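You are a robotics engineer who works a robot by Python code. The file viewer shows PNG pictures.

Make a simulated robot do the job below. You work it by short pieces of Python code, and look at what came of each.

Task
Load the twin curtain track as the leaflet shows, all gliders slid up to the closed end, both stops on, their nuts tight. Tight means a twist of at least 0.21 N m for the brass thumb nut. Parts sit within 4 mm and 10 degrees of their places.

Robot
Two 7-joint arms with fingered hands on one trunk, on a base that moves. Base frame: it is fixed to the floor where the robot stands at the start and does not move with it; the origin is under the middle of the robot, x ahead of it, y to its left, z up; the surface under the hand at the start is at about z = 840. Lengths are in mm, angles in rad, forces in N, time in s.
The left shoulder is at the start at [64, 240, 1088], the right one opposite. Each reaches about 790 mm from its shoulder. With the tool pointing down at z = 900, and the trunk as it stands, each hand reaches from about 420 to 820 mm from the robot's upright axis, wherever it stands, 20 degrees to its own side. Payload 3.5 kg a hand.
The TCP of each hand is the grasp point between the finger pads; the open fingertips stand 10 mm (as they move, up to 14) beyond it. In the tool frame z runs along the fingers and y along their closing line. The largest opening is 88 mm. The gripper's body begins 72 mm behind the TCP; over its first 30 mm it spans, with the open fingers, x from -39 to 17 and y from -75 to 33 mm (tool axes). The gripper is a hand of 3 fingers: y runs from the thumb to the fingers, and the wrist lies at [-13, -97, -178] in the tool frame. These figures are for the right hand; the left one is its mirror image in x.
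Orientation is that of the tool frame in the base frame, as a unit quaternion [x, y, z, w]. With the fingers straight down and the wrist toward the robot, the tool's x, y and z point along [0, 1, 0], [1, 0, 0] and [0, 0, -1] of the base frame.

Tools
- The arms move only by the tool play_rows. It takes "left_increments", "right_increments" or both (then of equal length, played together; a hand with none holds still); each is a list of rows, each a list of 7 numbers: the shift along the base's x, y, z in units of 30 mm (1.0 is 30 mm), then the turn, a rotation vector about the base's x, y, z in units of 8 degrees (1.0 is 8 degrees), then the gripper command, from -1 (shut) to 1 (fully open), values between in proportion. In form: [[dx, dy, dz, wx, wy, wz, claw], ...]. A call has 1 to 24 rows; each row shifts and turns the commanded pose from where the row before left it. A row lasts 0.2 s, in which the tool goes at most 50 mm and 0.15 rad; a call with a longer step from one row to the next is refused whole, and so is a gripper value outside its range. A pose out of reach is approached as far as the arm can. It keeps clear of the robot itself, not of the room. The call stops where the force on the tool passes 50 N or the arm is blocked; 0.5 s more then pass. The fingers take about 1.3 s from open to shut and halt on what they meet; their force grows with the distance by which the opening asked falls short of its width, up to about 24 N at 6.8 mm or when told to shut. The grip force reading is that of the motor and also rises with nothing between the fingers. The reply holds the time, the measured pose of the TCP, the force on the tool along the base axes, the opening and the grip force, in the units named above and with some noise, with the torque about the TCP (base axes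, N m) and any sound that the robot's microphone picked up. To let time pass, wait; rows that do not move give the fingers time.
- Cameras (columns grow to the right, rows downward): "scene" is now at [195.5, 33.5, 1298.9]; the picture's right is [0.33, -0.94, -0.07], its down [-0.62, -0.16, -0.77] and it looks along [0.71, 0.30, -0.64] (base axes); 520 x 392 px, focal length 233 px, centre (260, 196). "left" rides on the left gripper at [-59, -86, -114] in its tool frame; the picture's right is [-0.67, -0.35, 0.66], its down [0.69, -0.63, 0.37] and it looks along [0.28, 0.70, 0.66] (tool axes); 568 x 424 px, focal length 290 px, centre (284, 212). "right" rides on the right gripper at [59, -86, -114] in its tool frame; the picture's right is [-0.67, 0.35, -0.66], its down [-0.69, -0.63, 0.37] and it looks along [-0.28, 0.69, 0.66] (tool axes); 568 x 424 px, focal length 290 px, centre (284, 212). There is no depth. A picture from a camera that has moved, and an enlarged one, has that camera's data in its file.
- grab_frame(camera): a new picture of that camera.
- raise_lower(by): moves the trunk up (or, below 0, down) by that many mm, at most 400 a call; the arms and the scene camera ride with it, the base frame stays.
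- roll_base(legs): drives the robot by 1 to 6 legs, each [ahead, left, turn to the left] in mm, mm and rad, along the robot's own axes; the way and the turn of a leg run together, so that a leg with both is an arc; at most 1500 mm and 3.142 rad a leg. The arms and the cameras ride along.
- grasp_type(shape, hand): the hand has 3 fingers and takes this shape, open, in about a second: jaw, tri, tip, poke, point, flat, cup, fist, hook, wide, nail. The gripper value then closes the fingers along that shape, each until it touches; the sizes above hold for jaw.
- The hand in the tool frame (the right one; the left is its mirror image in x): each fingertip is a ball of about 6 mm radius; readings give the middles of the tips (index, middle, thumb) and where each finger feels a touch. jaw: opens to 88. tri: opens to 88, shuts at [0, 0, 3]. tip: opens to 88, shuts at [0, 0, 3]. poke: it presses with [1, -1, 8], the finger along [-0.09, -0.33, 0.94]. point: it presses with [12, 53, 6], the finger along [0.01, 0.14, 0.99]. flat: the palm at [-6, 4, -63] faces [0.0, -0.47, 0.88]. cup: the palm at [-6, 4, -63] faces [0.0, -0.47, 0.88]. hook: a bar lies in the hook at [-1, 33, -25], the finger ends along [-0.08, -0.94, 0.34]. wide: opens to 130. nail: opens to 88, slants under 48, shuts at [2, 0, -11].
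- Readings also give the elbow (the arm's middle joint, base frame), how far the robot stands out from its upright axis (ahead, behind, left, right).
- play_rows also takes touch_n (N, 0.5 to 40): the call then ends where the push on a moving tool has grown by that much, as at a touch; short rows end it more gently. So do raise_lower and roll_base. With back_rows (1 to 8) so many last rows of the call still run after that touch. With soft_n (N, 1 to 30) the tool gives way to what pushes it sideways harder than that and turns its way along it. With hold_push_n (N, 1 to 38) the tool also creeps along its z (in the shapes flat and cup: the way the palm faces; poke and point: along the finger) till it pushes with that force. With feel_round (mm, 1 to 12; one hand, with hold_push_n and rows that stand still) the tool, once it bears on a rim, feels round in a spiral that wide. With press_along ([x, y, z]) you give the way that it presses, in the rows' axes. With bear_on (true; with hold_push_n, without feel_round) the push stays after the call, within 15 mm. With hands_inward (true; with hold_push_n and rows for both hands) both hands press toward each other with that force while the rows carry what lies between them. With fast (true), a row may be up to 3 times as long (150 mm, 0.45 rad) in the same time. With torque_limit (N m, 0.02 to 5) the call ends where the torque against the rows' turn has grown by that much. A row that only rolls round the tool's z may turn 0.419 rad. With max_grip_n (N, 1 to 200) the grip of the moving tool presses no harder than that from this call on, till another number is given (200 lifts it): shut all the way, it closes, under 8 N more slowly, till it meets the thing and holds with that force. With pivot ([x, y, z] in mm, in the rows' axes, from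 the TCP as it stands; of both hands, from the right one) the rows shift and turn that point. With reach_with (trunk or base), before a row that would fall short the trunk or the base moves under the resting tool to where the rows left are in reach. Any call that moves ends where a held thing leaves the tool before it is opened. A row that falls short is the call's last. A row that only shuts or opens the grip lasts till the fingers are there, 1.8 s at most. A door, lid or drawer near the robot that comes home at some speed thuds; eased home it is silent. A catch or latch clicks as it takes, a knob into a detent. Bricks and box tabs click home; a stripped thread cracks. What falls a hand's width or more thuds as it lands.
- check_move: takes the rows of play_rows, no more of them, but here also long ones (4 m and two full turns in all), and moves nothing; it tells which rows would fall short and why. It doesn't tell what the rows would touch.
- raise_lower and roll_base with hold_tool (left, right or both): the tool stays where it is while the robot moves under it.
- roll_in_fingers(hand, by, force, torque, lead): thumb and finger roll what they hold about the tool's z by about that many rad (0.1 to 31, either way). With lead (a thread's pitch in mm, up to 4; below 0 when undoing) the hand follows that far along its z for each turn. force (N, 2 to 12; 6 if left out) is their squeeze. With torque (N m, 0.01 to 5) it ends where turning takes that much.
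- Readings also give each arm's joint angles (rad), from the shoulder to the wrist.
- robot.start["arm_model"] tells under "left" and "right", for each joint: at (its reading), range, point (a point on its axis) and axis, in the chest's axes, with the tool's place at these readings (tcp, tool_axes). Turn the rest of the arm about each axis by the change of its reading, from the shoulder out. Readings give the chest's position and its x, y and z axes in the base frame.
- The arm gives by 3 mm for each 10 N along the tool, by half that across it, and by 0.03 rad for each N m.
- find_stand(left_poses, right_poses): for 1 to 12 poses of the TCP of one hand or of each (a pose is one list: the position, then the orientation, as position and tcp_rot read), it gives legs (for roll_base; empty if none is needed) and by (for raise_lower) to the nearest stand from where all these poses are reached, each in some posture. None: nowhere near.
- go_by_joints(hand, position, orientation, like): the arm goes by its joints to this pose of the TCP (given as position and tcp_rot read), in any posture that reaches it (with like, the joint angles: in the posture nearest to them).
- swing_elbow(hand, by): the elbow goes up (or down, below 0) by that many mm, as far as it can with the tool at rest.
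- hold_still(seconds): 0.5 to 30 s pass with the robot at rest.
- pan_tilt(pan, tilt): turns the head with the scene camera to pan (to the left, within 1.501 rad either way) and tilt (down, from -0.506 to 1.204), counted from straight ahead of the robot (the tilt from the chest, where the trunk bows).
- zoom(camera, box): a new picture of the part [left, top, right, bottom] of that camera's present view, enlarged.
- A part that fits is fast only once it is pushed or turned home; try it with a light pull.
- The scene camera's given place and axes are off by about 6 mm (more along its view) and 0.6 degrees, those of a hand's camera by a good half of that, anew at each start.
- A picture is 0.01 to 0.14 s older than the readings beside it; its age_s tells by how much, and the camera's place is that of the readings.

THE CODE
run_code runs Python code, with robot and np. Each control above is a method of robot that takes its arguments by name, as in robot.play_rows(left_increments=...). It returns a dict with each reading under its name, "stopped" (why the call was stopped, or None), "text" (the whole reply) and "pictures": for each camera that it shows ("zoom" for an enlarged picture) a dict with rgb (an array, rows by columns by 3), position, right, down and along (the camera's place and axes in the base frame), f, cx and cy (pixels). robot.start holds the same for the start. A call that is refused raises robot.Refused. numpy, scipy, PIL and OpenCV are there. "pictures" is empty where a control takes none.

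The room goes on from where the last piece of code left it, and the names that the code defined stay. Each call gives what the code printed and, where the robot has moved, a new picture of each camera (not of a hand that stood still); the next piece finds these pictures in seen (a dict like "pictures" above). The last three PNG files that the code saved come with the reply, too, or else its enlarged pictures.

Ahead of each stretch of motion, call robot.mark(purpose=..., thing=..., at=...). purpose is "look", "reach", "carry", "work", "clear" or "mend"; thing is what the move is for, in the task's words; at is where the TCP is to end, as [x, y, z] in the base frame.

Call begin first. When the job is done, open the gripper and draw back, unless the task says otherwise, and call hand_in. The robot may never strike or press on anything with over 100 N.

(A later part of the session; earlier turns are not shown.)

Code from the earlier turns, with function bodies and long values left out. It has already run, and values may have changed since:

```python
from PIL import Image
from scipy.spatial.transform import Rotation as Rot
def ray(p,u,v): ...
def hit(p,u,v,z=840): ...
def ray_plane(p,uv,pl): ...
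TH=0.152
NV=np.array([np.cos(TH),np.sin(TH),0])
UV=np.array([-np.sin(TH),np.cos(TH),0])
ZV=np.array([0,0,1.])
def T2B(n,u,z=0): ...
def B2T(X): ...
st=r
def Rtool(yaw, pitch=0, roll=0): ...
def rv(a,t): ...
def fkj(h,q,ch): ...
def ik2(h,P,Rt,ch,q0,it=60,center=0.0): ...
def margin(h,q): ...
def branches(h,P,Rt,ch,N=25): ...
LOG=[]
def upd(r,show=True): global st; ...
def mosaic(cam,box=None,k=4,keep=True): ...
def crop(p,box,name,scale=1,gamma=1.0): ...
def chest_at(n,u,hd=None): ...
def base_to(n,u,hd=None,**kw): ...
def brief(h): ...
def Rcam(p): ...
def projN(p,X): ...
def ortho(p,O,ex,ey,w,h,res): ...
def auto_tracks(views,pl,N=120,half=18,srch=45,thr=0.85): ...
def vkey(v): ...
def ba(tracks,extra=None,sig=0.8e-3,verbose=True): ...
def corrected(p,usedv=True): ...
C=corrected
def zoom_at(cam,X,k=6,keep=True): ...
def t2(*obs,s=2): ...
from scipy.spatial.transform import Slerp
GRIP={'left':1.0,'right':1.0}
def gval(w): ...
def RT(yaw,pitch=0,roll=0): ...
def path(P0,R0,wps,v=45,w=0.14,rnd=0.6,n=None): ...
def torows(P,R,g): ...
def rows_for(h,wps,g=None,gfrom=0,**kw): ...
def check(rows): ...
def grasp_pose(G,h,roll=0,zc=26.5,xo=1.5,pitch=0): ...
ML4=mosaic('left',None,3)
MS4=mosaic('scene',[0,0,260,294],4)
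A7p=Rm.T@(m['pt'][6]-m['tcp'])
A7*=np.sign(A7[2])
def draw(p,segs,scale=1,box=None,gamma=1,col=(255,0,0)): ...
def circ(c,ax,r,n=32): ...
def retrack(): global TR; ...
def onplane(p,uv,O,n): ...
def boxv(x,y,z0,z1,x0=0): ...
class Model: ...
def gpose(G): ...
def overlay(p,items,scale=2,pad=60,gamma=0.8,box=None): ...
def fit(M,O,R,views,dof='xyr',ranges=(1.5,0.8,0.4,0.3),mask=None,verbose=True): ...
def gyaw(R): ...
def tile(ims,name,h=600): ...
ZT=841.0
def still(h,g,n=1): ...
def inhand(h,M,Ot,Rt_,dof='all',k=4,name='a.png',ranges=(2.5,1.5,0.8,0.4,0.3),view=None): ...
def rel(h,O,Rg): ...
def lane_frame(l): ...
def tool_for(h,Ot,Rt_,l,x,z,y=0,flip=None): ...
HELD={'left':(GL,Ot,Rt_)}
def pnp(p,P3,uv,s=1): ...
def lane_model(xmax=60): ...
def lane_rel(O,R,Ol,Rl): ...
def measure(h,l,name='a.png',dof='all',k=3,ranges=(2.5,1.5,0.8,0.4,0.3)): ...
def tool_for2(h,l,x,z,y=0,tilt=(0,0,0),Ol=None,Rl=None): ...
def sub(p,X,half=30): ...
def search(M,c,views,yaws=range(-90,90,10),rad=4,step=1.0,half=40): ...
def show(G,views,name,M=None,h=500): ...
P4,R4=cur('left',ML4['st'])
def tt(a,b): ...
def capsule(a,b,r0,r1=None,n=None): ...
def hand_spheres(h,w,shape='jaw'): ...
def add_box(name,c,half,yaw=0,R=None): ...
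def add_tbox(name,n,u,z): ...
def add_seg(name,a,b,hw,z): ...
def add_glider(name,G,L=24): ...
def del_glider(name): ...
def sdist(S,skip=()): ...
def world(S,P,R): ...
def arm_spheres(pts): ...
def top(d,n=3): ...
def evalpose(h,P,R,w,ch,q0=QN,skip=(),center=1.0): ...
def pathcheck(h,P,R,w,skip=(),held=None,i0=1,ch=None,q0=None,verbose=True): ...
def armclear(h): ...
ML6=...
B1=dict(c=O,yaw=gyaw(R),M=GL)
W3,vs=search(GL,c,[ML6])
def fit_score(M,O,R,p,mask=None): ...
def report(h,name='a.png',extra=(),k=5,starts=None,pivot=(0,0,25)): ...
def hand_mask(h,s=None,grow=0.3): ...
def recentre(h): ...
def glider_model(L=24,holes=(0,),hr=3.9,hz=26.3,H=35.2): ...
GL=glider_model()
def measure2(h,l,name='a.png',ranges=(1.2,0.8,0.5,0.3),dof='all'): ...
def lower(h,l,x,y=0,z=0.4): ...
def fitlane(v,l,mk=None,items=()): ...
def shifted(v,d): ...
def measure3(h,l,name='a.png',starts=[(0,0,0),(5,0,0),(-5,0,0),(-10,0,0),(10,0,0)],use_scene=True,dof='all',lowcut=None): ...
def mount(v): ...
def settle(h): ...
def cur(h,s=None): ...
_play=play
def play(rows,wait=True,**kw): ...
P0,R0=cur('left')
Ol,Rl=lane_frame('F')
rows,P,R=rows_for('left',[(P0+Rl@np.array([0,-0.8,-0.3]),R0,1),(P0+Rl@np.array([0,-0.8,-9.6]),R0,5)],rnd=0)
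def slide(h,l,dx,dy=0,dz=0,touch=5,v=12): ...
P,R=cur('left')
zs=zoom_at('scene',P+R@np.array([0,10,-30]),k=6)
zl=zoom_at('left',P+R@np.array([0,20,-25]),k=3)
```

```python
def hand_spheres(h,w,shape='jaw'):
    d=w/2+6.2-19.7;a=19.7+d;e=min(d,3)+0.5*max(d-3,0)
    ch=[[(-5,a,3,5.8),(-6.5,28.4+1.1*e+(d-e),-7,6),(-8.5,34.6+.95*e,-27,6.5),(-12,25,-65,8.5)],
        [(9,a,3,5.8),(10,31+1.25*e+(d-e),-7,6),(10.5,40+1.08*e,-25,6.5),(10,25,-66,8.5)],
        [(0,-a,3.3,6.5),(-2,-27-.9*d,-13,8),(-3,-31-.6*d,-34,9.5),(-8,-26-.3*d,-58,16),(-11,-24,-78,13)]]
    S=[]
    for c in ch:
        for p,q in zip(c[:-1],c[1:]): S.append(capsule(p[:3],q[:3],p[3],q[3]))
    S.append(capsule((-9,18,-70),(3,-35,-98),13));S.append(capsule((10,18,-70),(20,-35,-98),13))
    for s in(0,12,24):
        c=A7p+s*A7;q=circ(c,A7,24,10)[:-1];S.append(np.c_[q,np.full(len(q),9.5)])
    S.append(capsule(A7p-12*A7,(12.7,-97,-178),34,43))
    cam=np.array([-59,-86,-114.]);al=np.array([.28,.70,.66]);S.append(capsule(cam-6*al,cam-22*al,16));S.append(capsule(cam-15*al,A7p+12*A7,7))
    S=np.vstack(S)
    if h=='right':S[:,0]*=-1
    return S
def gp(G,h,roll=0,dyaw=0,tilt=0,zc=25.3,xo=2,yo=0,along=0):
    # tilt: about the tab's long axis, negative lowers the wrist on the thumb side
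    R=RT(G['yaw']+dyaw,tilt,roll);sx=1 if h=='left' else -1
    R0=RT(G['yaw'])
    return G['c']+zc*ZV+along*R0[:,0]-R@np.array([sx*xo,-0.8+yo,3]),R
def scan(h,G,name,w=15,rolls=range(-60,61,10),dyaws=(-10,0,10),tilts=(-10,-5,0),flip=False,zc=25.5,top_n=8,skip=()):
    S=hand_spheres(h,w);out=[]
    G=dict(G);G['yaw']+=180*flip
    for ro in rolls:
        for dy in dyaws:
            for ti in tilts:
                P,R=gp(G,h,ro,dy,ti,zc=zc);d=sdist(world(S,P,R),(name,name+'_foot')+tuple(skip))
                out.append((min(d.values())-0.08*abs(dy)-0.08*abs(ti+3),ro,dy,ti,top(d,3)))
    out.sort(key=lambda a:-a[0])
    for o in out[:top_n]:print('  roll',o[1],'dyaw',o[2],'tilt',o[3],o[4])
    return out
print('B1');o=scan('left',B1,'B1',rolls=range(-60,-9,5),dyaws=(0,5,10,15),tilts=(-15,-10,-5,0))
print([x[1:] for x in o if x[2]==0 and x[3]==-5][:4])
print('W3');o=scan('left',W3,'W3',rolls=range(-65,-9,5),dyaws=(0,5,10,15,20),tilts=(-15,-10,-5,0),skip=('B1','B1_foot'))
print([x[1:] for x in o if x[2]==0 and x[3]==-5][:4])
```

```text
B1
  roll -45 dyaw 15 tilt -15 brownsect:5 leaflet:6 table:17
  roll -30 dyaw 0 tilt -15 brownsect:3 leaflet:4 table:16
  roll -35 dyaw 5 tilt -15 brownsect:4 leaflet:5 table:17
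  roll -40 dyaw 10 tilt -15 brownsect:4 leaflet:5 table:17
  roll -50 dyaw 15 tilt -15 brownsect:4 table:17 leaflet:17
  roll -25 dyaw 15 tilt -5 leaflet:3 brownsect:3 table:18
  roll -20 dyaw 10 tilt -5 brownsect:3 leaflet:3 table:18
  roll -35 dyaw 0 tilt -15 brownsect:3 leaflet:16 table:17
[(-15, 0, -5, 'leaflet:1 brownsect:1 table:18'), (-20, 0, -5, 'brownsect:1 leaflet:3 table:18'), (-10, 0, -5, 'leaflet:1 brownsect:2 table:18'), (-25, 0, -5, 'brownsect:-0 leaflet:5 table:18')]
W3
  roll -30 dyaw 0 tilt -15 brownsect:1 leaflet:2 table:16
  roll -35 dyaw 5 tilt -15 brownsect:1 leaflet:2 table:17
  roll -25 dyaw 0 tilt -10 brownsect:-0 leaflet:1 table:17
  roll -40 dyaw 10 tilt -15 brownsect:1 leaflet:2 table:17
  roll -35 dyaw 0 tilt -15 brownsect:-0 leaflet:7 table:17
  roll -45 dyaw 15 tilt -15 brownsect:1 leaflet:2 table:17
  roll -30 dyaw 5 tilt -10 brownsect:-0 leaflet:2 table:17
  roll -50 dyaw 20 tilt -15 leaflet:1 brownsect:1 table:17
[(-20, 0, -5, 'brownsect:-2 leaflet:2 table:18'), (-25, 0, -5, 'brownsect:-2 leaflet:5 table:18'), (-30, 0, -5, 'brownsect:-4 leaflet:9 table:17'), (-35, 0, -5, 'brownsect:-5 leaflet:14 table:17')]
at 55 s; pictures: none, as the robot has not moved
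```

```python
def chest_at(n,u,dz=0,hd=None):
    hd=TH if hd is None else hd;t=-dz/160;Rz=Rot.from_euler('z',hd).as_matrix();p=0.045+t*0.17
    return T2B(n,u)+Rz@np.array([-11.6+52*t,2.2,1255.6-164*t]),Rz@Rot.from_euler('y',p).as_matrix()
S=hand_spheres('left',12)
cands={'B1':[(-45,8,-12),(-50,12,-12),(-40,5,-12)],'W3':[(-45,10,-14),(-50,15,-14),(-55,18,-15),(-40,5,-14)]}
for nm,G in(('B1',B1),('W3',W3)):
    for c in cands[nm]:
        P,R=gp(G,'left',*c,zc=25.5,yo=1.2);ax=RT(G['yaw'])[:,0]
        sk=(nm,nm+'_foot','B1','B1_foot')
        print(nm,c,[top(sdist(world(S,P+a*ax+z*ZV,R),sk),2) for a,z in[(0,0),(6,10),(14,20),(30,35)]])
        print('    ',[(n0,dz,round(e),round(margin('left',q),2)) for n0,u0,dz in[(174,-48,0),(210,-48,0),(174,-48,-80),(210,-48,-50)] for q,e,pts in[ik2('left',P,R,chest_at(n0,u0,dz),np.array([0.8,0.5,-0.5,1.0,0.5,-0.6,1.6]),it=40,center=0.2)]])
Pl,Rl_=cur('left')
for n0,u0,dz in[(174,-48,0),(210,-48,0),(174,-48,-80),(210,-48,-50)]:
    q,e,pts=ik2('left',Pl-45*UV+20*ZV,Rl_,chest_at(n0,u0,dz),np.array(st['left_joint angles']),it=40,center=0.2);print(n0,dz,q,round(margin('left',q),2))
```

```text
B1 (-45, 8, -12) ['brownsect:3 table:17', 'brownsect:7 leaflet:25', 'brownsect:12 leaflet:31', 'brownsect:21 leaflet:44']
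     [(174, 0, 1312, 0.01), (210, 0, 0, 0.6), (174, -80, 0, 0.57), (210, -50, 0, 0.55)]
B1 (-50, 12, -12) ['brownsect:3 table:17', 'brownsect:7 table:27', 'brownsect:11 leaflet:34', 'brownsect:21 leaflet:47']
     [(174, 0, 1306, 0.01), (210, 0, 0, 0.6), (174, -80, 0, 0.61), (210, -50, 0, 0.73)]
B1 (-40, 5, -12) ['brownsect:3 leaflet:16', 'brownsect:7 leaflet:19', 'brownsect:12 leaflet:25', 'brownsect:21 leaflet:39']
     [(174, 0, 1317, 0.01), (210, 0, 0, 0.57), (174, -80, 0, 0.67), (210, -50, 0, 1.0)]
W3 (-45, 10, -14) ['brownsect:1 leaflet:6', 'leaflet:4 brownsect:5', 'leaflet:5 brownsect:9', 'leaflet:15 brownsect:17']
     [(174, 0, 410, 0.01), (210, 0, 0, 0.41), (174, -80, 0, 0.86), (210, -50, 0, 0.63)]
W3 (-50, 15, -14) ['brownsect:1 leaflet:6', 'leaflet:4 brownsect:5', 'leaflet:5 brownsect:9', 'leaflet:16 brownsect:17']
     [(174, 0, 1302, 0.01), (210, 0, 0, 0.45), (174, -80, 0, 0.63), (210, -50, 0, 0.75)]
W3 (-55, 18, -15) ['brownsect:1 leaflet:7', 'brownsect:5 leaflet:6', 'brownsect:9 leaflet:9', 'brownsect:17 leaflet:20']
     [(174, 0, 1296, 0.01), (210, 0, 0, 0.35), (174, -80, 0, 0.69), (210, -50, 0, 0.9)]
W3 (-40, 5, -14) ['brownsect:1 leaflet:7', 'leaflet:4 brownsect:5', 'leaflet:5 brownsect:9', 'leaflet:14 brownsect:17']
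     [(174, 0, 940, 0.01), (210, 0, 0, 0.36), (174, -80, 0, 0.74), (210, -50, 0, 0.57)]
174 0 [ 0.16  0.3  -0.9   1.97  0.27 -0.87  1.62] 0.54
210 0 [ 0.05  0.29 -0.93  2.05  0.19 -0.89  1.62] 0.46
174 -80 [ 0.23  0.24 -0.84  2.26  0.39 -1.27  1.7 ] 0.25
210 -50 [ 0.09  0.26 -0.91  2.24  0.26 -1.13  1.65] 0.28
at 55 s; pictures: none, as the robot has not moved
```

```python
pc=C(ML4);print(B2T(pc['position']))
for uv in[(857,30),(885,85),(935,160),(985,255),(1030,345),(1062,385),(1100,455)]:
    d=ray(pc,uv[0]/0.8,uv[1]/0.8);t=(-48-B2T(pc['position'])[1])/(d@UV);print(B2T(pc['position']+t*d))
```

```text
[ 436.57  337.32 1099.13]
[354.58 -48.   896.46]
[356.23 -48.   861.88]
[353.39 -48.   800.65]
[355.94 -48.   710.54]
[360.61 -48.   599.28]
[355.24 -48.   527.13]
[357.36 -48.   387.99]
at 55 s; pictures: none, as the robot has not moved
```

```python
def release(h,w=14,up=30,then=(),what='glider',v=45,g2=None):
    P0,R0=cur(h)
    rows,P,R=rows_for(h,[(P0+up*ZV,R0,18)]+list(then),g=gval(w),rnd=0.4,v=v)
    rows=still(h,gval(w))+rows;P=np.vstack([P[:1],P]);R=Rot.concatenate([R[0],R])
    if g2 is not None:
        for x in rows[5:]:x[6]=g2
    return rows,P,R
add_tbox('gF',(500,508),(-100,-47),(866,892))
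PgB,RgB=gp(B1,'left',-47,9,-12,zc=25.5,yo=1.2);axB=RT(B1['yaw'])[:,0]
P0,R0=cur('left')
rows,P,R=release('left',w=13,then=[(T2B(560,60,975),Slerp([0,1],Rot.from_matrix([R0,RgB]))(0.6).as_matrix()),(T2B(720,200,1010),RgB)])
pathcheck('left',P,R,13,i0=4)
robot.mark(purpose='clear',thing='white glider 2',at=(P0+30*ZV).tolist())
r=play({'left':rows[:4]},wait=False)
robot.mark(purpose='reach',thing='brown glider 1, behind the leaflet',at=PgB.tolist())
r=play({'left':rows[4:]},wait=False)
r=upd(robot.raise_lower(by=-70));settle('left');brief('left');armclear('left');print(st['chest position'],st['chest axes'][0])
rows,P,R=rows_for('left',[(PgB+70*axB+50*ZV-15*NV,RgB),(PgB+22*axB+30*ZV,RgB,30)],rnd=0.5)
pathcheck('left',P,R,13)
print(robot.check_move(left_increments=rows+torows(np.array([P[-1],PgB]),R[[-1,-1]],GRIP['left']))['text'])
```

```text
13 rows | hand gF:15@4 trackF:36@4 trackB:43@4 leaflet:48@10 table:60@4 | arm jigplate:90@11 post1:98@13 | held  | margin 0.31 ik err 0.0
left T [516.94 -59.56 923.  ] yaw/pitch/roll [ -1.29  -1.54 -51.78] w 14.4 gf 0.1 F [-0.43  0.47 -0.7 ] q [ 0.17  0.55 -0.83  2.14  0.41 -0.84  1.64] elb [260.05 327.91 990.3 ]
left T [ 720.01  200.19 1009.3 ] yaw/pitch/roll [ -4.4  -11.87 -47.16] w 14.4 gf 0.0 F [-0.11 -0.08  0.3 ] q [ 1.32  1.29 -1.84  1.57  0.78  0.4   1.47] elb [ 399.2   425.97 1277.4 ]
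left T [719.73 200.75 941.76] yaw/pitch/roll [ -4.32 -11.84 -47.15] w 14.4 gf 0.0 F [0.02 0.81 0.  ] q [ 1.21  1.38 -1.61  1.67  0.58  0.3   1.63] elb [ 391.7   447.65 1194.2 ]
arm jigplate:29 post1:48 post0:76 | hand jigplate:25 post1:46 table:89 nut1:101
[184.6, -20.8, 1184.1] [0.9827, 0.153, -0.1045]
6 rows | hand B1:16@6 brownsect:17@6 jigplate:26@1 leaflet:40@6 B1_foot:42@6 | arm jigplate:26@1 post1:50@1 | held  | margin 0.75 ik err 0.0
every row is in reach
left fingertips at the last pose, as now bent (base frame): [[841.0, 191.0, 871.0], [841.0, 200.0, 861.0], [816.0, 193.0, 864.0]]
at 61 s; pictures: scene, right, left
```

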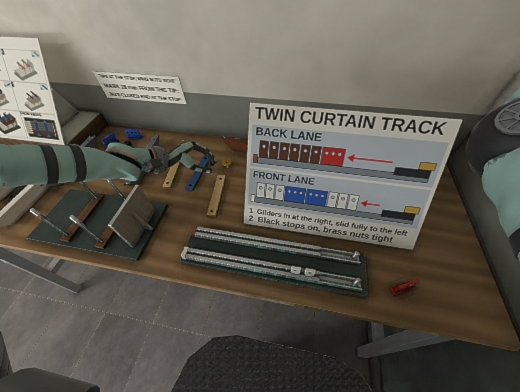

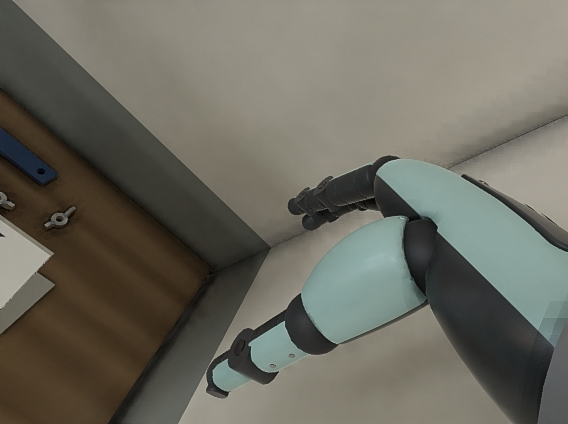

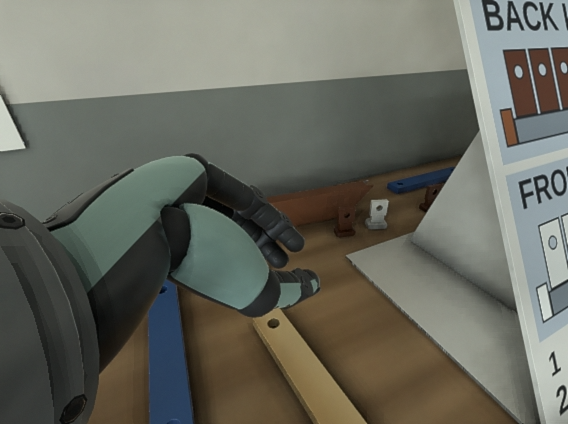

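```python
ML7=mosaic('left',[284,106,568,424],4)
z=robot.zoom(camera='left',box=[365,160,460,231])['pictures']['zoom'];z['cam']='left';z['st']=LOG[-1];zB6=z
crop(z,[0,0,568,424],'a.png',2,0.7);crop(ML7,[0,0,1136,1272],'b.png',1,0.8)
```

```text
at 61 s; pictures: a.png, b.png
```

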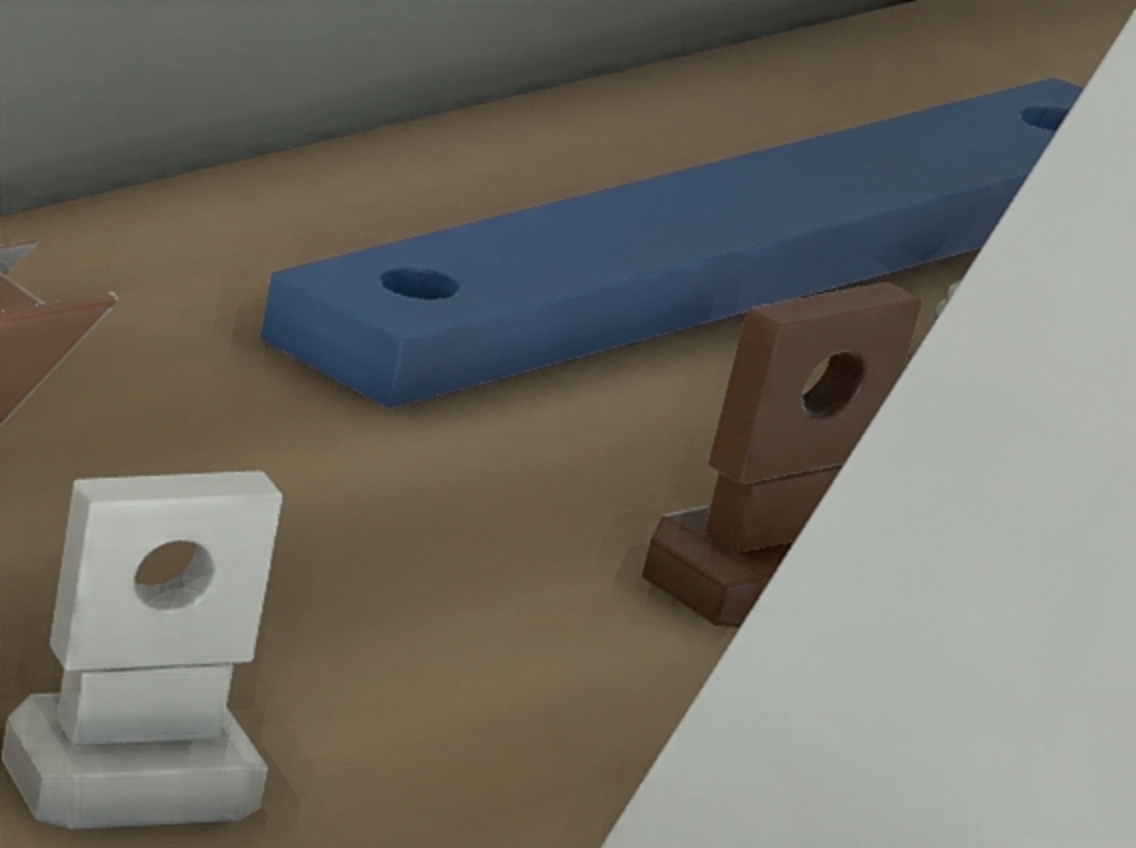

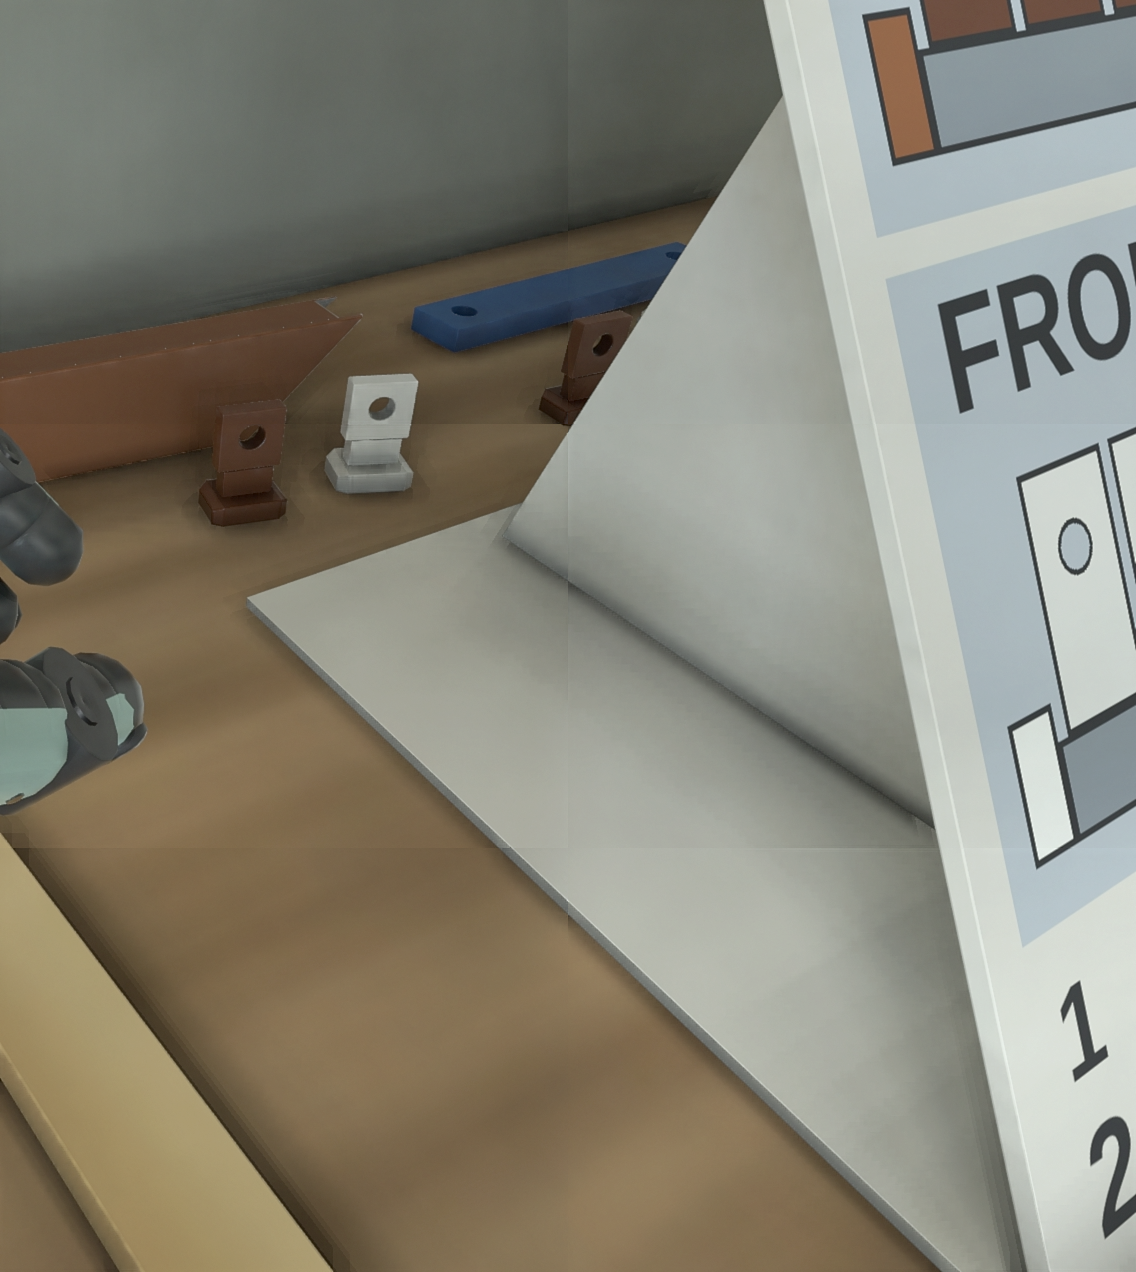

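```python
print('prop foot',B2T(hit(C(ML7),508,540,843.5)),B2T(hit(C(ML7),915,815,843.5)))
a=hit(C(ML7),508,540,843.5);print('prop edge',B2T(ray_plane(C(ML7),(781,97),(UV,a))),B2T(ray_plane(C(ML7),(650,305),(UV,a))))
print('board edge',[B2T(ray_plane(C(ML7),uv,(UV,T2B(0,91.5,0)))) for uv in[(765,0),(785,0),(1025,1270),(1050,1270)]])
c=hit(C(zB6),833/2,385/2,ZT+26.3);c[2]=ZT;print(B2T(c))
B6,vs=search(GL,c,[zB6],rad=6);print('B6',B2T(B6['c']),B6['yaw']);show(B6,vs,'a.png')
print('bar',B2T(hit(C(zB6),395/2,406/2,ZT)),B2T(hit(C(zB6),263/2,338/2,ZT)),B2T(hit(C(zB6),980/2,250/2,ZT)))
for nm,G in(('B1',B1),('W3',W3)):
    O,R=fit(GL,*gpose(G),[sub(ML7,G['c']+17*ZV),sub(ML6,G['c']+17*ZV)]);print(nm,B2T(O),gyaw(R))
```

```text
prop foot [798.12   9.83 843.5 ] [685.94   8.76 843.5 ]
prop edge [760.29   9.83 979.44] [775.55   9.83 926.8 ]
board edge [array([ 716.47,   91.5 , 1012.74]), array([ 713.77,   91.5 , 1013.15]), array([625.21,  91.5 , 854.22]), array([623.46,  91.5 , 857.82])]
[844.08 -73.28 841.  ]
fit n 254 inliers 139 med 0.12
B6 [846.62 -73.57 841.  ] -5.713897559731064
bar [899.91 -68.33 841.  ] [923.19 -67.52 841.  ] [ 899.47 -174.22  841.  ]
fit n 669 inliers 357 med 0.19
B1 [849.57  66.07 841.  ] -12.89833786440808
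fit n 667 inliers 504 med 0.16
W3 [845.74  20.3  841.  ] -21.611634670472153
at 61 s; pictures: a.png
```

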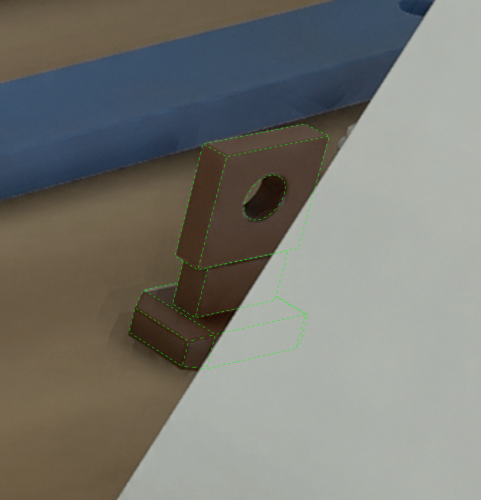

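```python
PROP=np.array([[798.5,841],[622,841],[738,1057]],float)
def tri_d(p,T):
    d=np.full(len(p),1e9);ins=np.ones(len(p),bool);sg=np.sign(np.cross(np.r_[T[1]-T[0],0],np.r_[T[2]-T[0],0])[2])
    for a,b in zip(T,np.roll(T,-1,0)):
        e=b-a;t=np.clip((p-a)@e/(e@e),0,1);d=np.minimum(d,np.linalg.norm(p-a-t[:,None]*e,axis=1));ins&=sg*(e[0]*(p[:,1]-a[1])-e[1]*(p[:,0]-a[0]))>0
    return np.where(ins,-d,d)
_sd=sdist
def sdist(S,skip=()):
    out=_sd(S,skip)
    if 'prop' not in skip:
        n=S[:,:3]@NV;u=S[:,:3]@UV;a=tri_d(np.c_[n,S[:,2]],PROP);b=np.maximum(u-10,-243-u)
        out['prop']=float((np.hypot(np.maximum(a,0),np.maximum(b,0))+np.minimum(np.maximum(a,b),0)-S[:,3]).min())
    return out
add_glider('B6',B6);add_tbox('bluebar2',(899,924),(-225,-67),(841,851))
for nm,G in(('B1',B1),('W3',W3)):
    for c in cands[nm]:
        P_,R_=gp(G,'left',*c,zc=25.5,yo=1.2);ax=RT(G['yaw'])[:,0];sk=(nm,nm+'_foot','B1','B1_foot')
        print(nm,c,[top(sdist(world(S,P_+a*ax+z*ZV,R_),sk),3) for a,z in[(0,0),(14,20)]])
pathcheck('left',P,R,13)
```

```text
B1 (-45, 8, -12) ['brownsect:3 table:17 leaflet:22', 'brownsect:12 leaflet:31 table:37']
B1 (-50, 12, -12) ['brownsect:3 table:17 leaflet:25', 'brownsect:11 leaflet:34 table:37']
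B1 (-40, 5, -12) ['brownsect:3 leaflet:16 table:17', 'brownsect:12 leaflet:25 table:37']
W3 (-45, 10, -14) ['brownsect:1 leaflet:6 table:17', 'leaflet:5 brownsect:9 table:37']
W3 (-50, 15, -14) ['brownsect:1 leaflet:6 table:17', 'leaflet:5 brownsect:9 table:37']
W3 (-55, 18, -15) ['brownsect:1 leaflet:7 table:17', 'brownsect:9 leaflet:9 table:37']
W3 (-40, 5, -14) ['brownsect:1 leaflet:7 table:17', 'leaflet:5 brownsect:9 table:37']
Traceback (most recent call last):
  File "code78", line 20, in <module>
    pathcheck('left',P,R,13)
    ~~~~~~~~~^^^^^^^^^^^^^^^
  File "code52", line 9, in pathcheck
    p=P[i-1]+t*(P[i]-P[i-1]);r=Slerp([0,1],R[i-1:i+1])(t).as_matrix()
                               ~~~~~^^^^^^^^^^^^^^^^^^
TypeError: `rotations` must be a `Rotation` instance.
at 61 s; pictures: none, as the robot has not moved
```

```python
rows,PP,RR=rows_for('left',[(PgB+70*axB+50*ZV-15*NV,RgB),(PgB+14*axB+28*ZV,RgB,30)],rnd=0.5)
pathcheck('left',PP,RR,14)
r=play({'left':rows});armclear('left')
def refit(h,G,name='a.png',k=5,extra=()):
    z=zoom_at(h,G['c']+17*ZV,k=k);mk=hand_mask(h);best=[]
    for d in[(0,0),(1.2,0),(-1.2,0),(0,1.2),(0,-1.2)]:
        O,R=fit(G['M'],G['c']+T2B(*d),gpose(G)[1],[z]+list(extra),mask=mk,verbose=False);best.append((fit_score(G['M'],O,R,z,mk),O,R))
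    best.sort(key=lambda a:-a[0]);_,O,R=best[0];print('refit',[round(b[0]) for b in best],B2T(O),round(gyaw(R),1),'moved',B2T(O-G['c']))
    Image.fromarray(overlay(z,[(G['M'],O,R)],pad=120)).save(name)
    return dict(c=O,yaw=gyaw(R),M=G['M'])
B1=refit('left',B1)
ML8=mosaic('left',[189,71,568,353],3);crop(ML8,[0,0,1137,846],'b.png',1,0.75)
```

```text
7 rows | hand B1:13@7 brownsect:16@7 jigplate:26@1 leaflet:33@7 B1_foot:39@7 | arm jigplate:26@1 post1:49@1 | held  | margin 0.76 ik err 0.0
left T [851.52  81.91 895.4 ] yaw/pitch/roll [ -4.54 -12.19 -47.05] w 14.4 gf 0.2 F [ 0.4   0.65 -0.2 ] q [ 1.35  0.75 -1.75  0.97  0.53  0.38  1.82] elb [ 507.97  311.78 1135.7 ]
arm jigplate:73 leaflet:96 table:102 | hand B1:13 brownsect:17 leaflet:33 B1_foot:39
refit [131, 131, 131, 130, 130] [848.64  65.91 841.  ] -13.9 moved [-0.53 -0.36  0.  ]
at 64 s; pictures: scene, left, a.png, b.png
```

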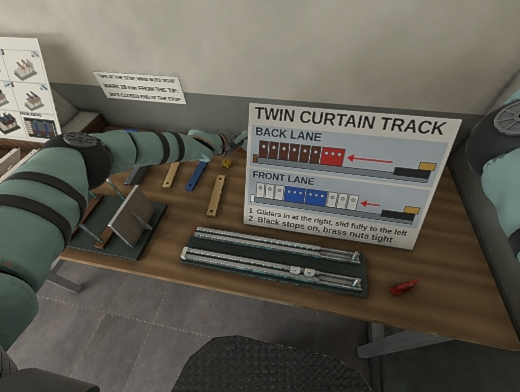

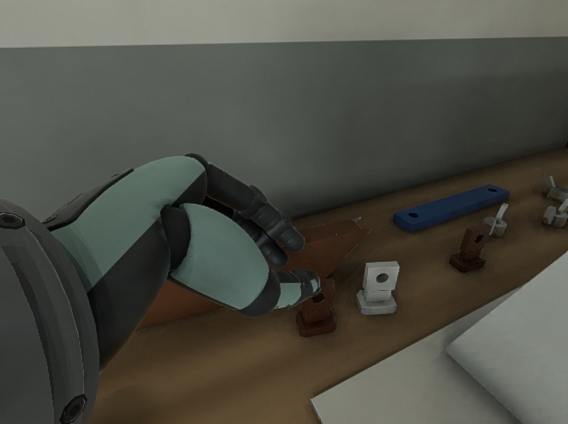

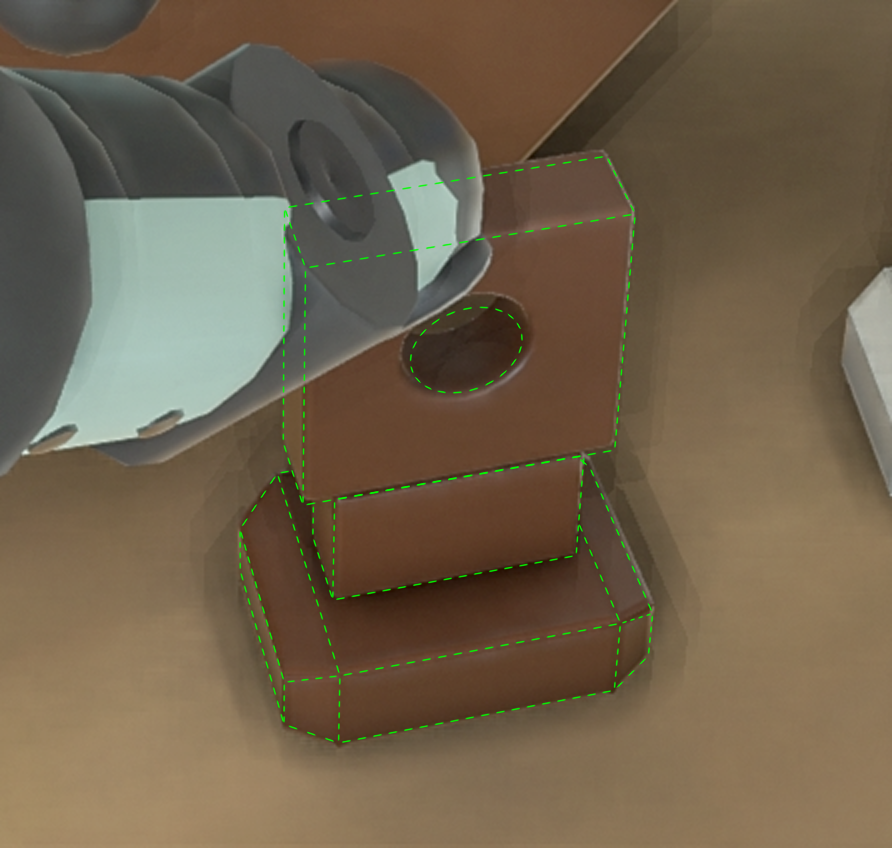

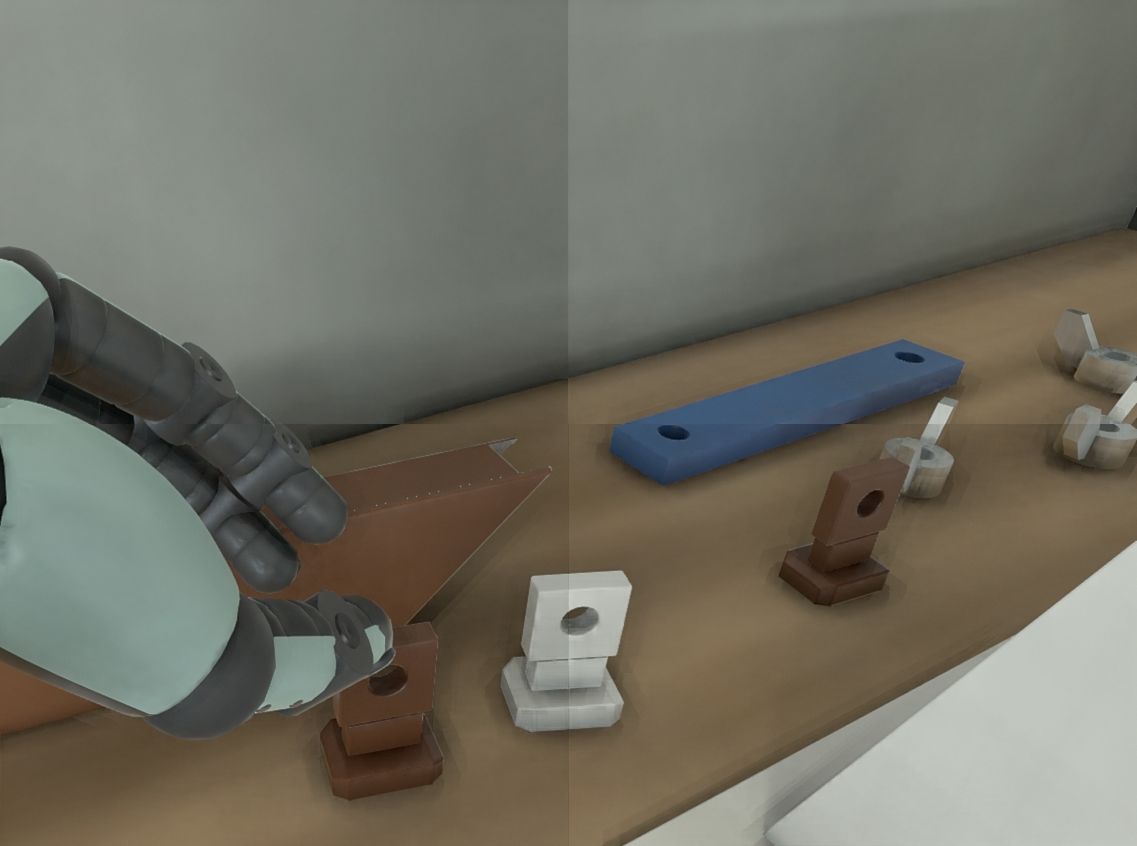

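```python
def descend(h,G,Pg,Rg,via,touch=3,v=9):
    Ot,Rt_=Rg.T@(G['c']-Pg),Rg.T@gpose(G)[1]
    print('tips at grasp',((np.array(st[h+'_fingertips'])-Ot)@Rt_).round(1).tolist())
    rows,PP,RR=rows_for(h,[(Pg+d,Rg,v) for d in via]+[(Pg,Rg,v)],rnd=0.3)
    pathcheck(h,PP,RR,st[h+'_width'])
    return rows
def pinch(h,G,w=2.0,f=6,name='a.png'):
    Ot,Rt_=rel(h,*gpose(G));print('tips before',((np.array(st[h+'_fingertips'])-Ot)@Rt_).round(1).tolist())
    r=play({h:still(h,gval(w))},max_grip_n=f);print(st[h+'_fingertips'],st.get(h+'_touch'))
    HELD[h]=(G['M'],Ot,Rt_)
    # first guess: squared up to the fingers
    y=Rt_[:,1]*np.sign(Rt_[1,1]);dR=Rot.align_vectors([[0,1,0]],[y])[0].as_matrix();piv=Ot+Rt_@np.array([0,0,25.])
    HELD[h]=(G['M'],piv+dR@(Ot-piv),dR@Rt_);recentre(h)
    M,a,b=HELD[h];HELD[h]=(M,a+np.array([0,-1.5,0]),b)
    report(h,name=name,k=5 if G['M'].L<30 else 3.2)
PgB,RgB=gp(B1,'left',-47,9,-12,zc=25.3,yo=0.3)
rows=descend('left',B1,PgB,RgB,[5*axB+16*ZV])
r=play({'left':rows},touch_n=3);armclear('left')
if not r['stopped']: pinch('left',B1)
```

```text
tips at grasp [[1.6, 13.1, 32.3], [-8.1, 12.7, 23.2], [2.1, -12.7, 24.6]]
5 rows | hand brownsect:2@5 B1:4@5 B1_foot:12@5 table:17@5 leaflet:25@5 | arm jigplate:64@5 table:75@5 | held  | margin 0.81 ik err 0.0
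left T [849.49  67.35 867.7 ] yaw/pitch/roll [ -5.19 -12.02 -46.68] w 14.7 gf 0.0 F [-1.02 -0.05  0.2 ] q [ 1.31  0.67 -1.74  0.88  0.52  0.4   1.79] elb [ 508.16  291.92 1113.8 ]
arm jigplate:65 table:77 nut1:80 | hand brownsect:-0 B1:3 B1_foot:10 table:16
tips before [[2.0, 14.0, 30.6], [-6.1, 13.2, 21.4], [2.5, -11.9, 23.0]]
left T [849.49  67.35 868.  ] yaw/pitch/roll [ -5.19 -12.02 -46.68] w 7.2 gf 5.8 F [-0.47 -0.43  1.  ] q [ 1.31  0.67 -1.74  0.88  0.52  0.4   1.8 ] elb [ 508.16  291.92 1113.8 ]
[[-5.2, 7.4, 3.0], [9.1, 6.2, 2.8], [0.2, -7.9, 0.7]] [[-5.5, 3.0, 2.1], [8.9, 1.1, 2.8], [-0.1, -2.8, 3.9]]
Traceback (most recent call last):
  File "code80", line 20, in <module>
    if not r['stopped']: pinch('left',B1)
                         ~~~~~^^^^^^^^^^^
  File "code80", line 16, in pinch
    report(h,name=name,k=5 if G['M'].L<30 else 3.2)
                              ^^^^^^^^
AttributeError: 'Model' object has no attribute 'L'
at 67 s; pictures: scene, left
```

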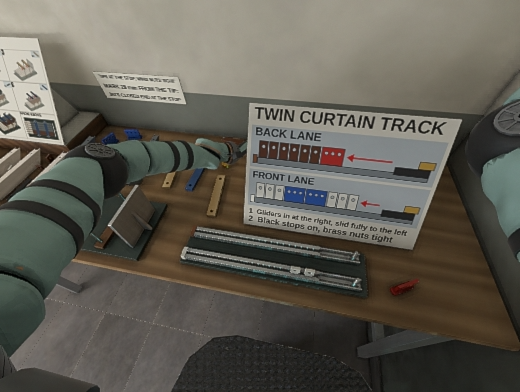

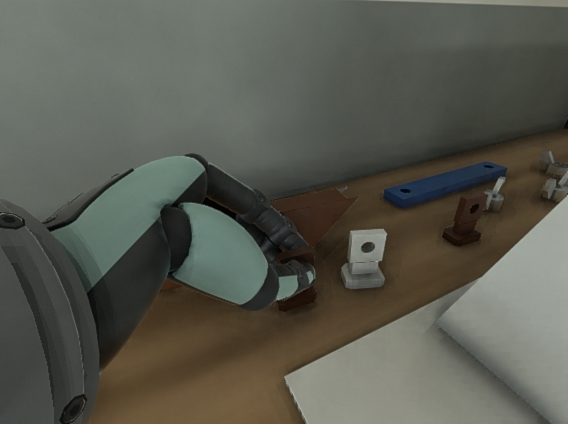

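```python
for G in(B1,W3,B6):G['M']=GL
HELD['left']=(GL,)+HELD['left'][1:]
report('left')
del_glider('B1')
Ph,Rh=tool_for2('left','B',-22,15)
print(B2T(Ph),np.degrees(Rot.from_matrix(Rtool(TH).T@Rh).as_euler('ZXY')))
P0,R0=cur('left');Rm=Slerp([0,1],Rot.from_matrix([R0,Rh]))
wps=[(P0+T2B(-3,5,20),R0,15),(P0+T2B(-12,45,55),R0,35),(T2B(770,165,960),R0),(T2B(640,130,975),Rm(0.4).as_matrix()),(T2B(570,0,955),Rm(0.8).as_matrix()),(Ph+T2B(0,15,30),Rh),(Ph,Rh,25)]
rows,PP,RR=rows_for('left',wps,rnd=0.5)
pathcheck('left',PP,RR,6,held=HELD['left'])
print(robot.check_move(left_increments=rows[:24])['text'])
```

```text
scores [65, 65, 65, 64, 46, 41, 15, 14, 12] shift in part frame [-0.04 -2.76  1.48] rot [-6.67  0.69  0.19]
tips in part frame [[5.3, 8.9, 28.5], [-4.7, 9.0, 18.2], [-0.2, -6.0, 24.4]]
[ 566.06 -129.53  896.25] [ -0.27  -6.67 -46.52]
17 rows | hand brownsect:6@1 trackB:17@17 table:19@1 leaflet:24@1 W3:26@1 | arm jigplate:42@14 table:54@17 | held table:4@1 trackB:4@17 W3_foot:20@1 | margin 0.14 ik err 0.0
every row is in reach
left fingertips at the last pose, as now bent (base frame): [[587.0, -46.0, 899.0], [586.0, -37.0, 888.0], [572.0, -44.0, 895.0]]
at 67 s; pictures: scene, a.png
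```

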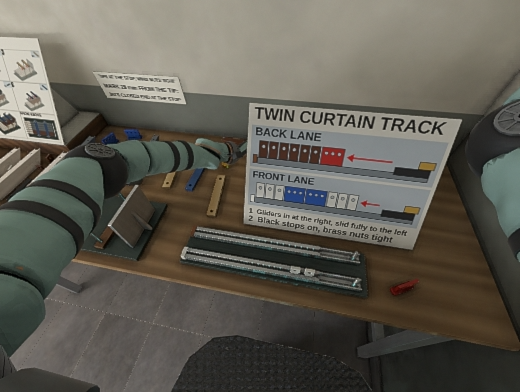

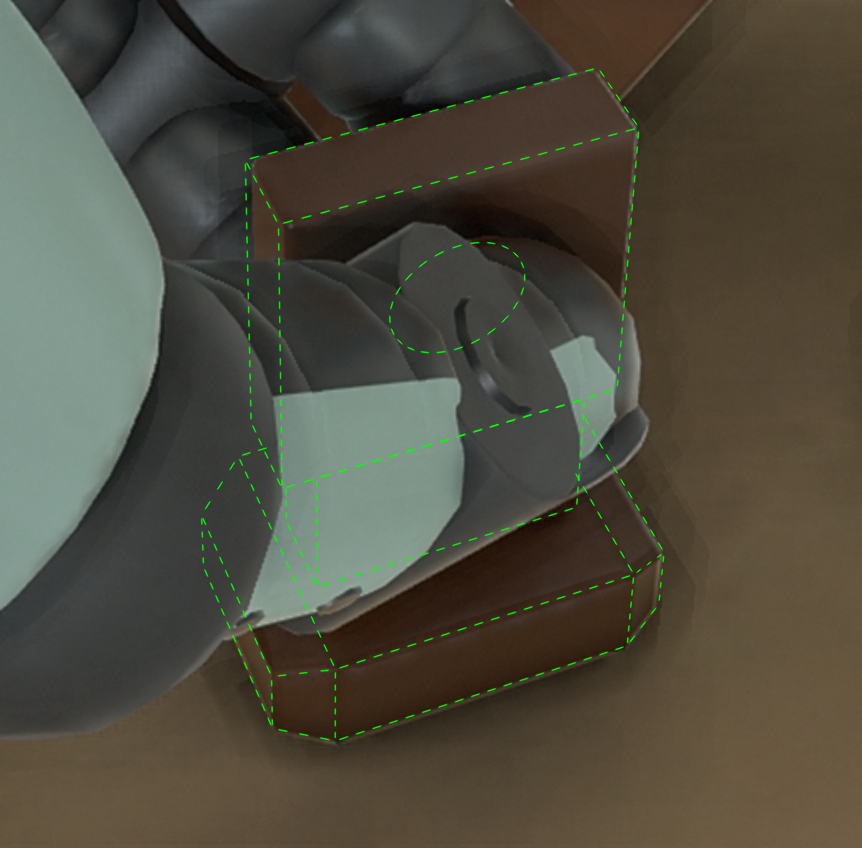

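```python
def play(rows,wait=True,**kw):
    exp={}
    for h,x in rows.items():
        P0,R0=cur(h);a=np.array(x);exp[h]=P0+30*a[:,:3].sum(0)
    r=_play(rows,**kw)
    if wait:
        for h in rows:
            settle(h)
            if not r['stopped']:print('  off aim',B2T(cur(h)[0]-exp[h]))
    return r
robot.mark(purpose='carry',thing='brown glider 1 to the back lane',at=Ph.tolist())
r=play({'left':rows});print(st['left_fingertips'],st.get('left_touch'));armclear('left')
pos,ang=measure3('left','B')
```

```text
left T [ 566.2  -129.63  895.5 ] yaw/pitch/roll [  0.24  -7.04 -46.5 ] w 4.3 gf 5.8 F [-0.16 -0.38 -0.6 ] q [ 0.68  0.5  -1.13  2.1   0.28 -1.2   2.19] elb [402.58 286.85 958.4 ]
  off aim [-0.11 -0.15  0.18]
[[-4.5, 6.6, 2.1], [9.1, 5.1, 2.8], [-1.3, -6.7, 2.7]] [[-5.1, 2.1, 3.1], [9.3, 1.2, 2.7], [-0.9, -3.3, 2.4]]
arm jigplate:47 trackF:61 table:68 | hand trackB:17 gF:32 studB:41 trackF:41
lane seen [-1.74 -0.2   0.  ] [0.   0.47 0.  ] scores [175, 175, 175, 132, 119] part in lane [-21.7   -0.73  13.63] [-1.24  0.11  2.95]
at 71 s; pictures: scene, left, a.png
```

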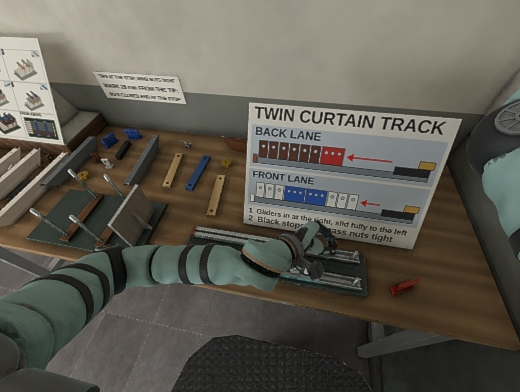

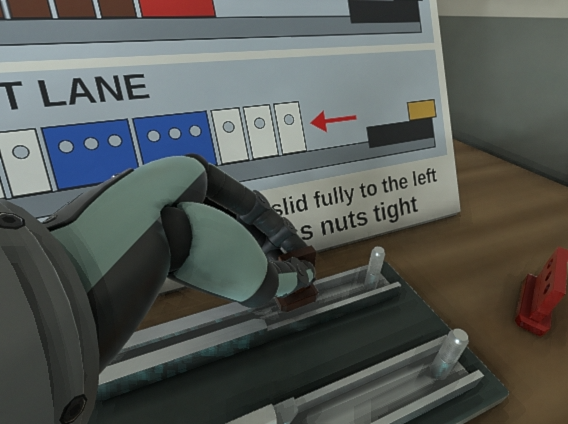

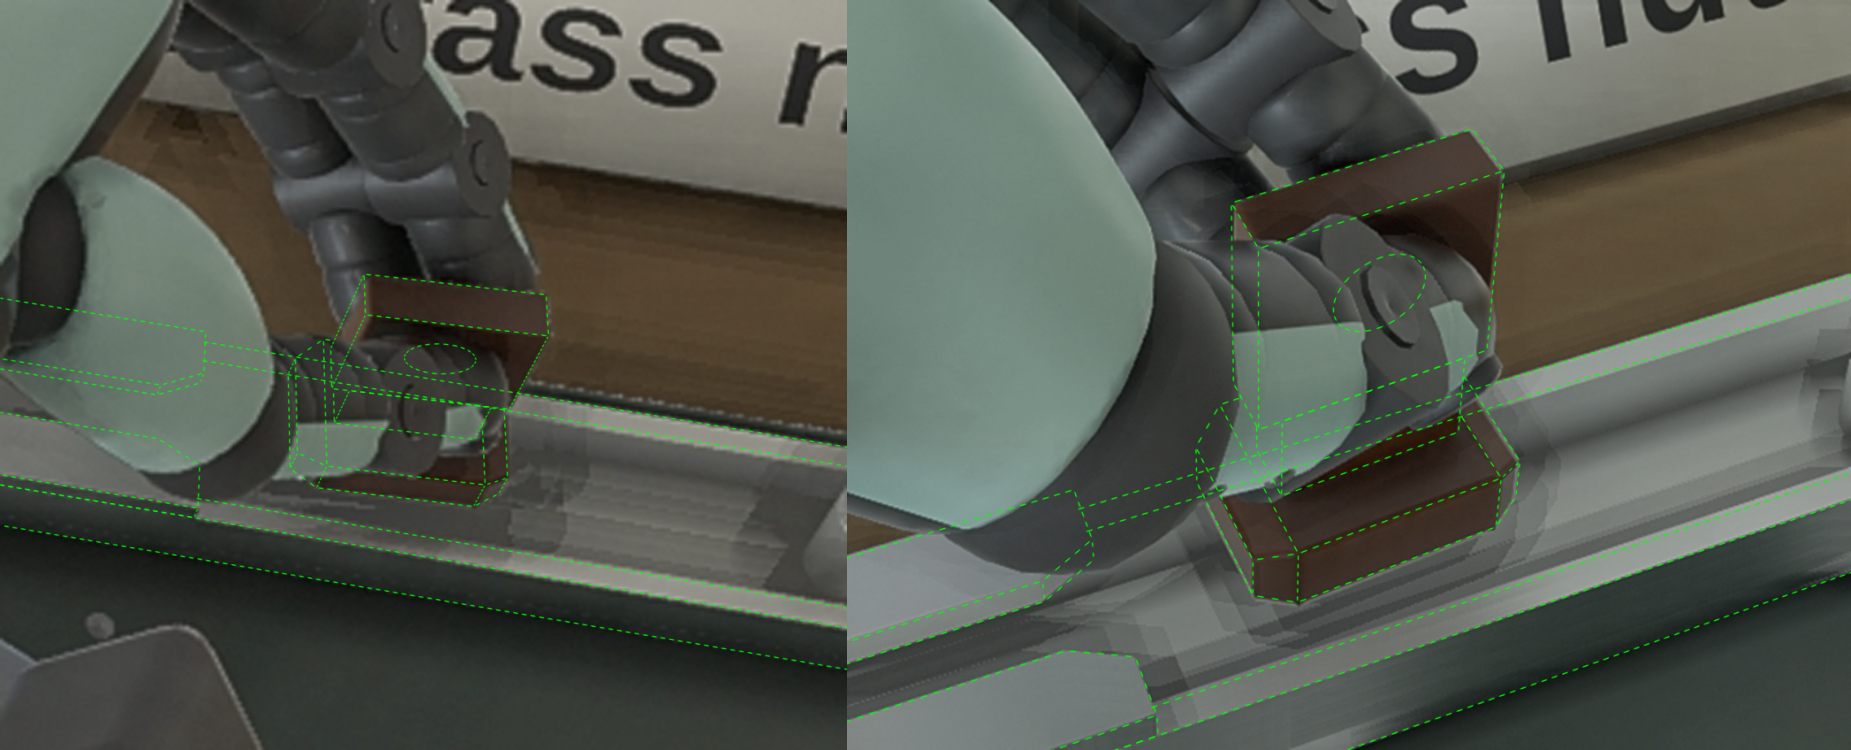

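```python
def insert(h,l,x,pos,ang,ytol=0.5):
    for it in range(3):
        if abs(pos[1])<ytol and abs(ang[0])<2.5 and abs(ang[1])<3 and abs(ang[2])<(1.5 if HELD[h][0].L<30 else 0.7):break
        Pa,Ra=tool_for2(h,l,x,10.5);rows,_,_=rows_for(h,[(Pa,Ra)],v=6,w=0.05);play({h:rows})
        pos,ang=measure3(h,l,starts=[(0,0,0),(3,0,0),(-3,0,0)])
    else: return None
    P0,R0=cur(h);Ol,Rl=lane_frame(l)
    rows,_,_=rows_for(h,[(P0+Rl@np.array([0,-pos[1],9.3-pos[2]]),R0,4),(P0+Rl@np.array([0,-pos[1],0.5-pos[2]]),R0,5)],rnd=0)
    r=play({h:rows},touch_n=2.5)
    return r
r=insert('left','B',-20,pos,ang)
pos,ang=measure3('left','B',starts=[(0,0,0)],lowcut=6,dof='xyz',name='b.png')
```

```text
left T [ 566.33 -126.81  893.1 ] yaw/pitch/roll [ -2.74  -5.65 -46.66] w 5.2 gf 6.1 F [ 0.62 -0.6   0.1 ] q [ 0.71  0.54 -1.13  2.09  0.33 -1.11  2.15] elb [412.17 301.26 967.3 ]
  off aim [-0.11  0.9  -1.03]
lane seen [-0.71  2.01  0.  ] [0.   0.46 0.  ] scores [175, 174, 174] part in lane [-20.05  -2.31   9.15] [-0.36  0.54 -2.13]
left T [ 564.34 -127.22  894.5 ] yaw/pitch/roll [ -0.68  -5.24 -45.93] w 5.2 gf 5.7 F [-0.24  0.44  0.5 ] q [ 0.69  0.51 -1.12  2.1   0.34 -1.19  2.18] elb [405.42 290.87 961.7 ]
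  off aim [ 1.57 -0.22  0.24]
lane seen [-0.85 -0.17  0.  ] [0.   0.44 0.  ] scores [117, 114, 56] part in lane [-20.33  -4.7   10.72] [-8.35 -0.71  0.67]
left T [ 564.67 -127.06  894.8 ] yaw/pitch/roll [ -1.65   2.88 -46.77] w 5.2 gf 6.2 F [ 0.3   0.66 -0.3 ] q [ 0.75  0.54 -1.11  2.09  0.53 -1.19  2.19] elb [422.92 291.53 978.6 ]
  off aim [0.09 0.2  0.53]
lane seen [-0.26 -0.14  0.  ] [0.  0.3 0. ] scores [127, 126, 126] part in lane [-21.1   -0.85   9.61] [ 0.17  0.74 -1.08]
lane seen [-0.25 -0.15  0.  ] [0.   0.33 0.  ] scores [127] part in lane [-21.01  -0.71   9.85] [ 0.17  0.74 -1.08]
at 75 s; pictures: scene, left, a.png, b.png
```

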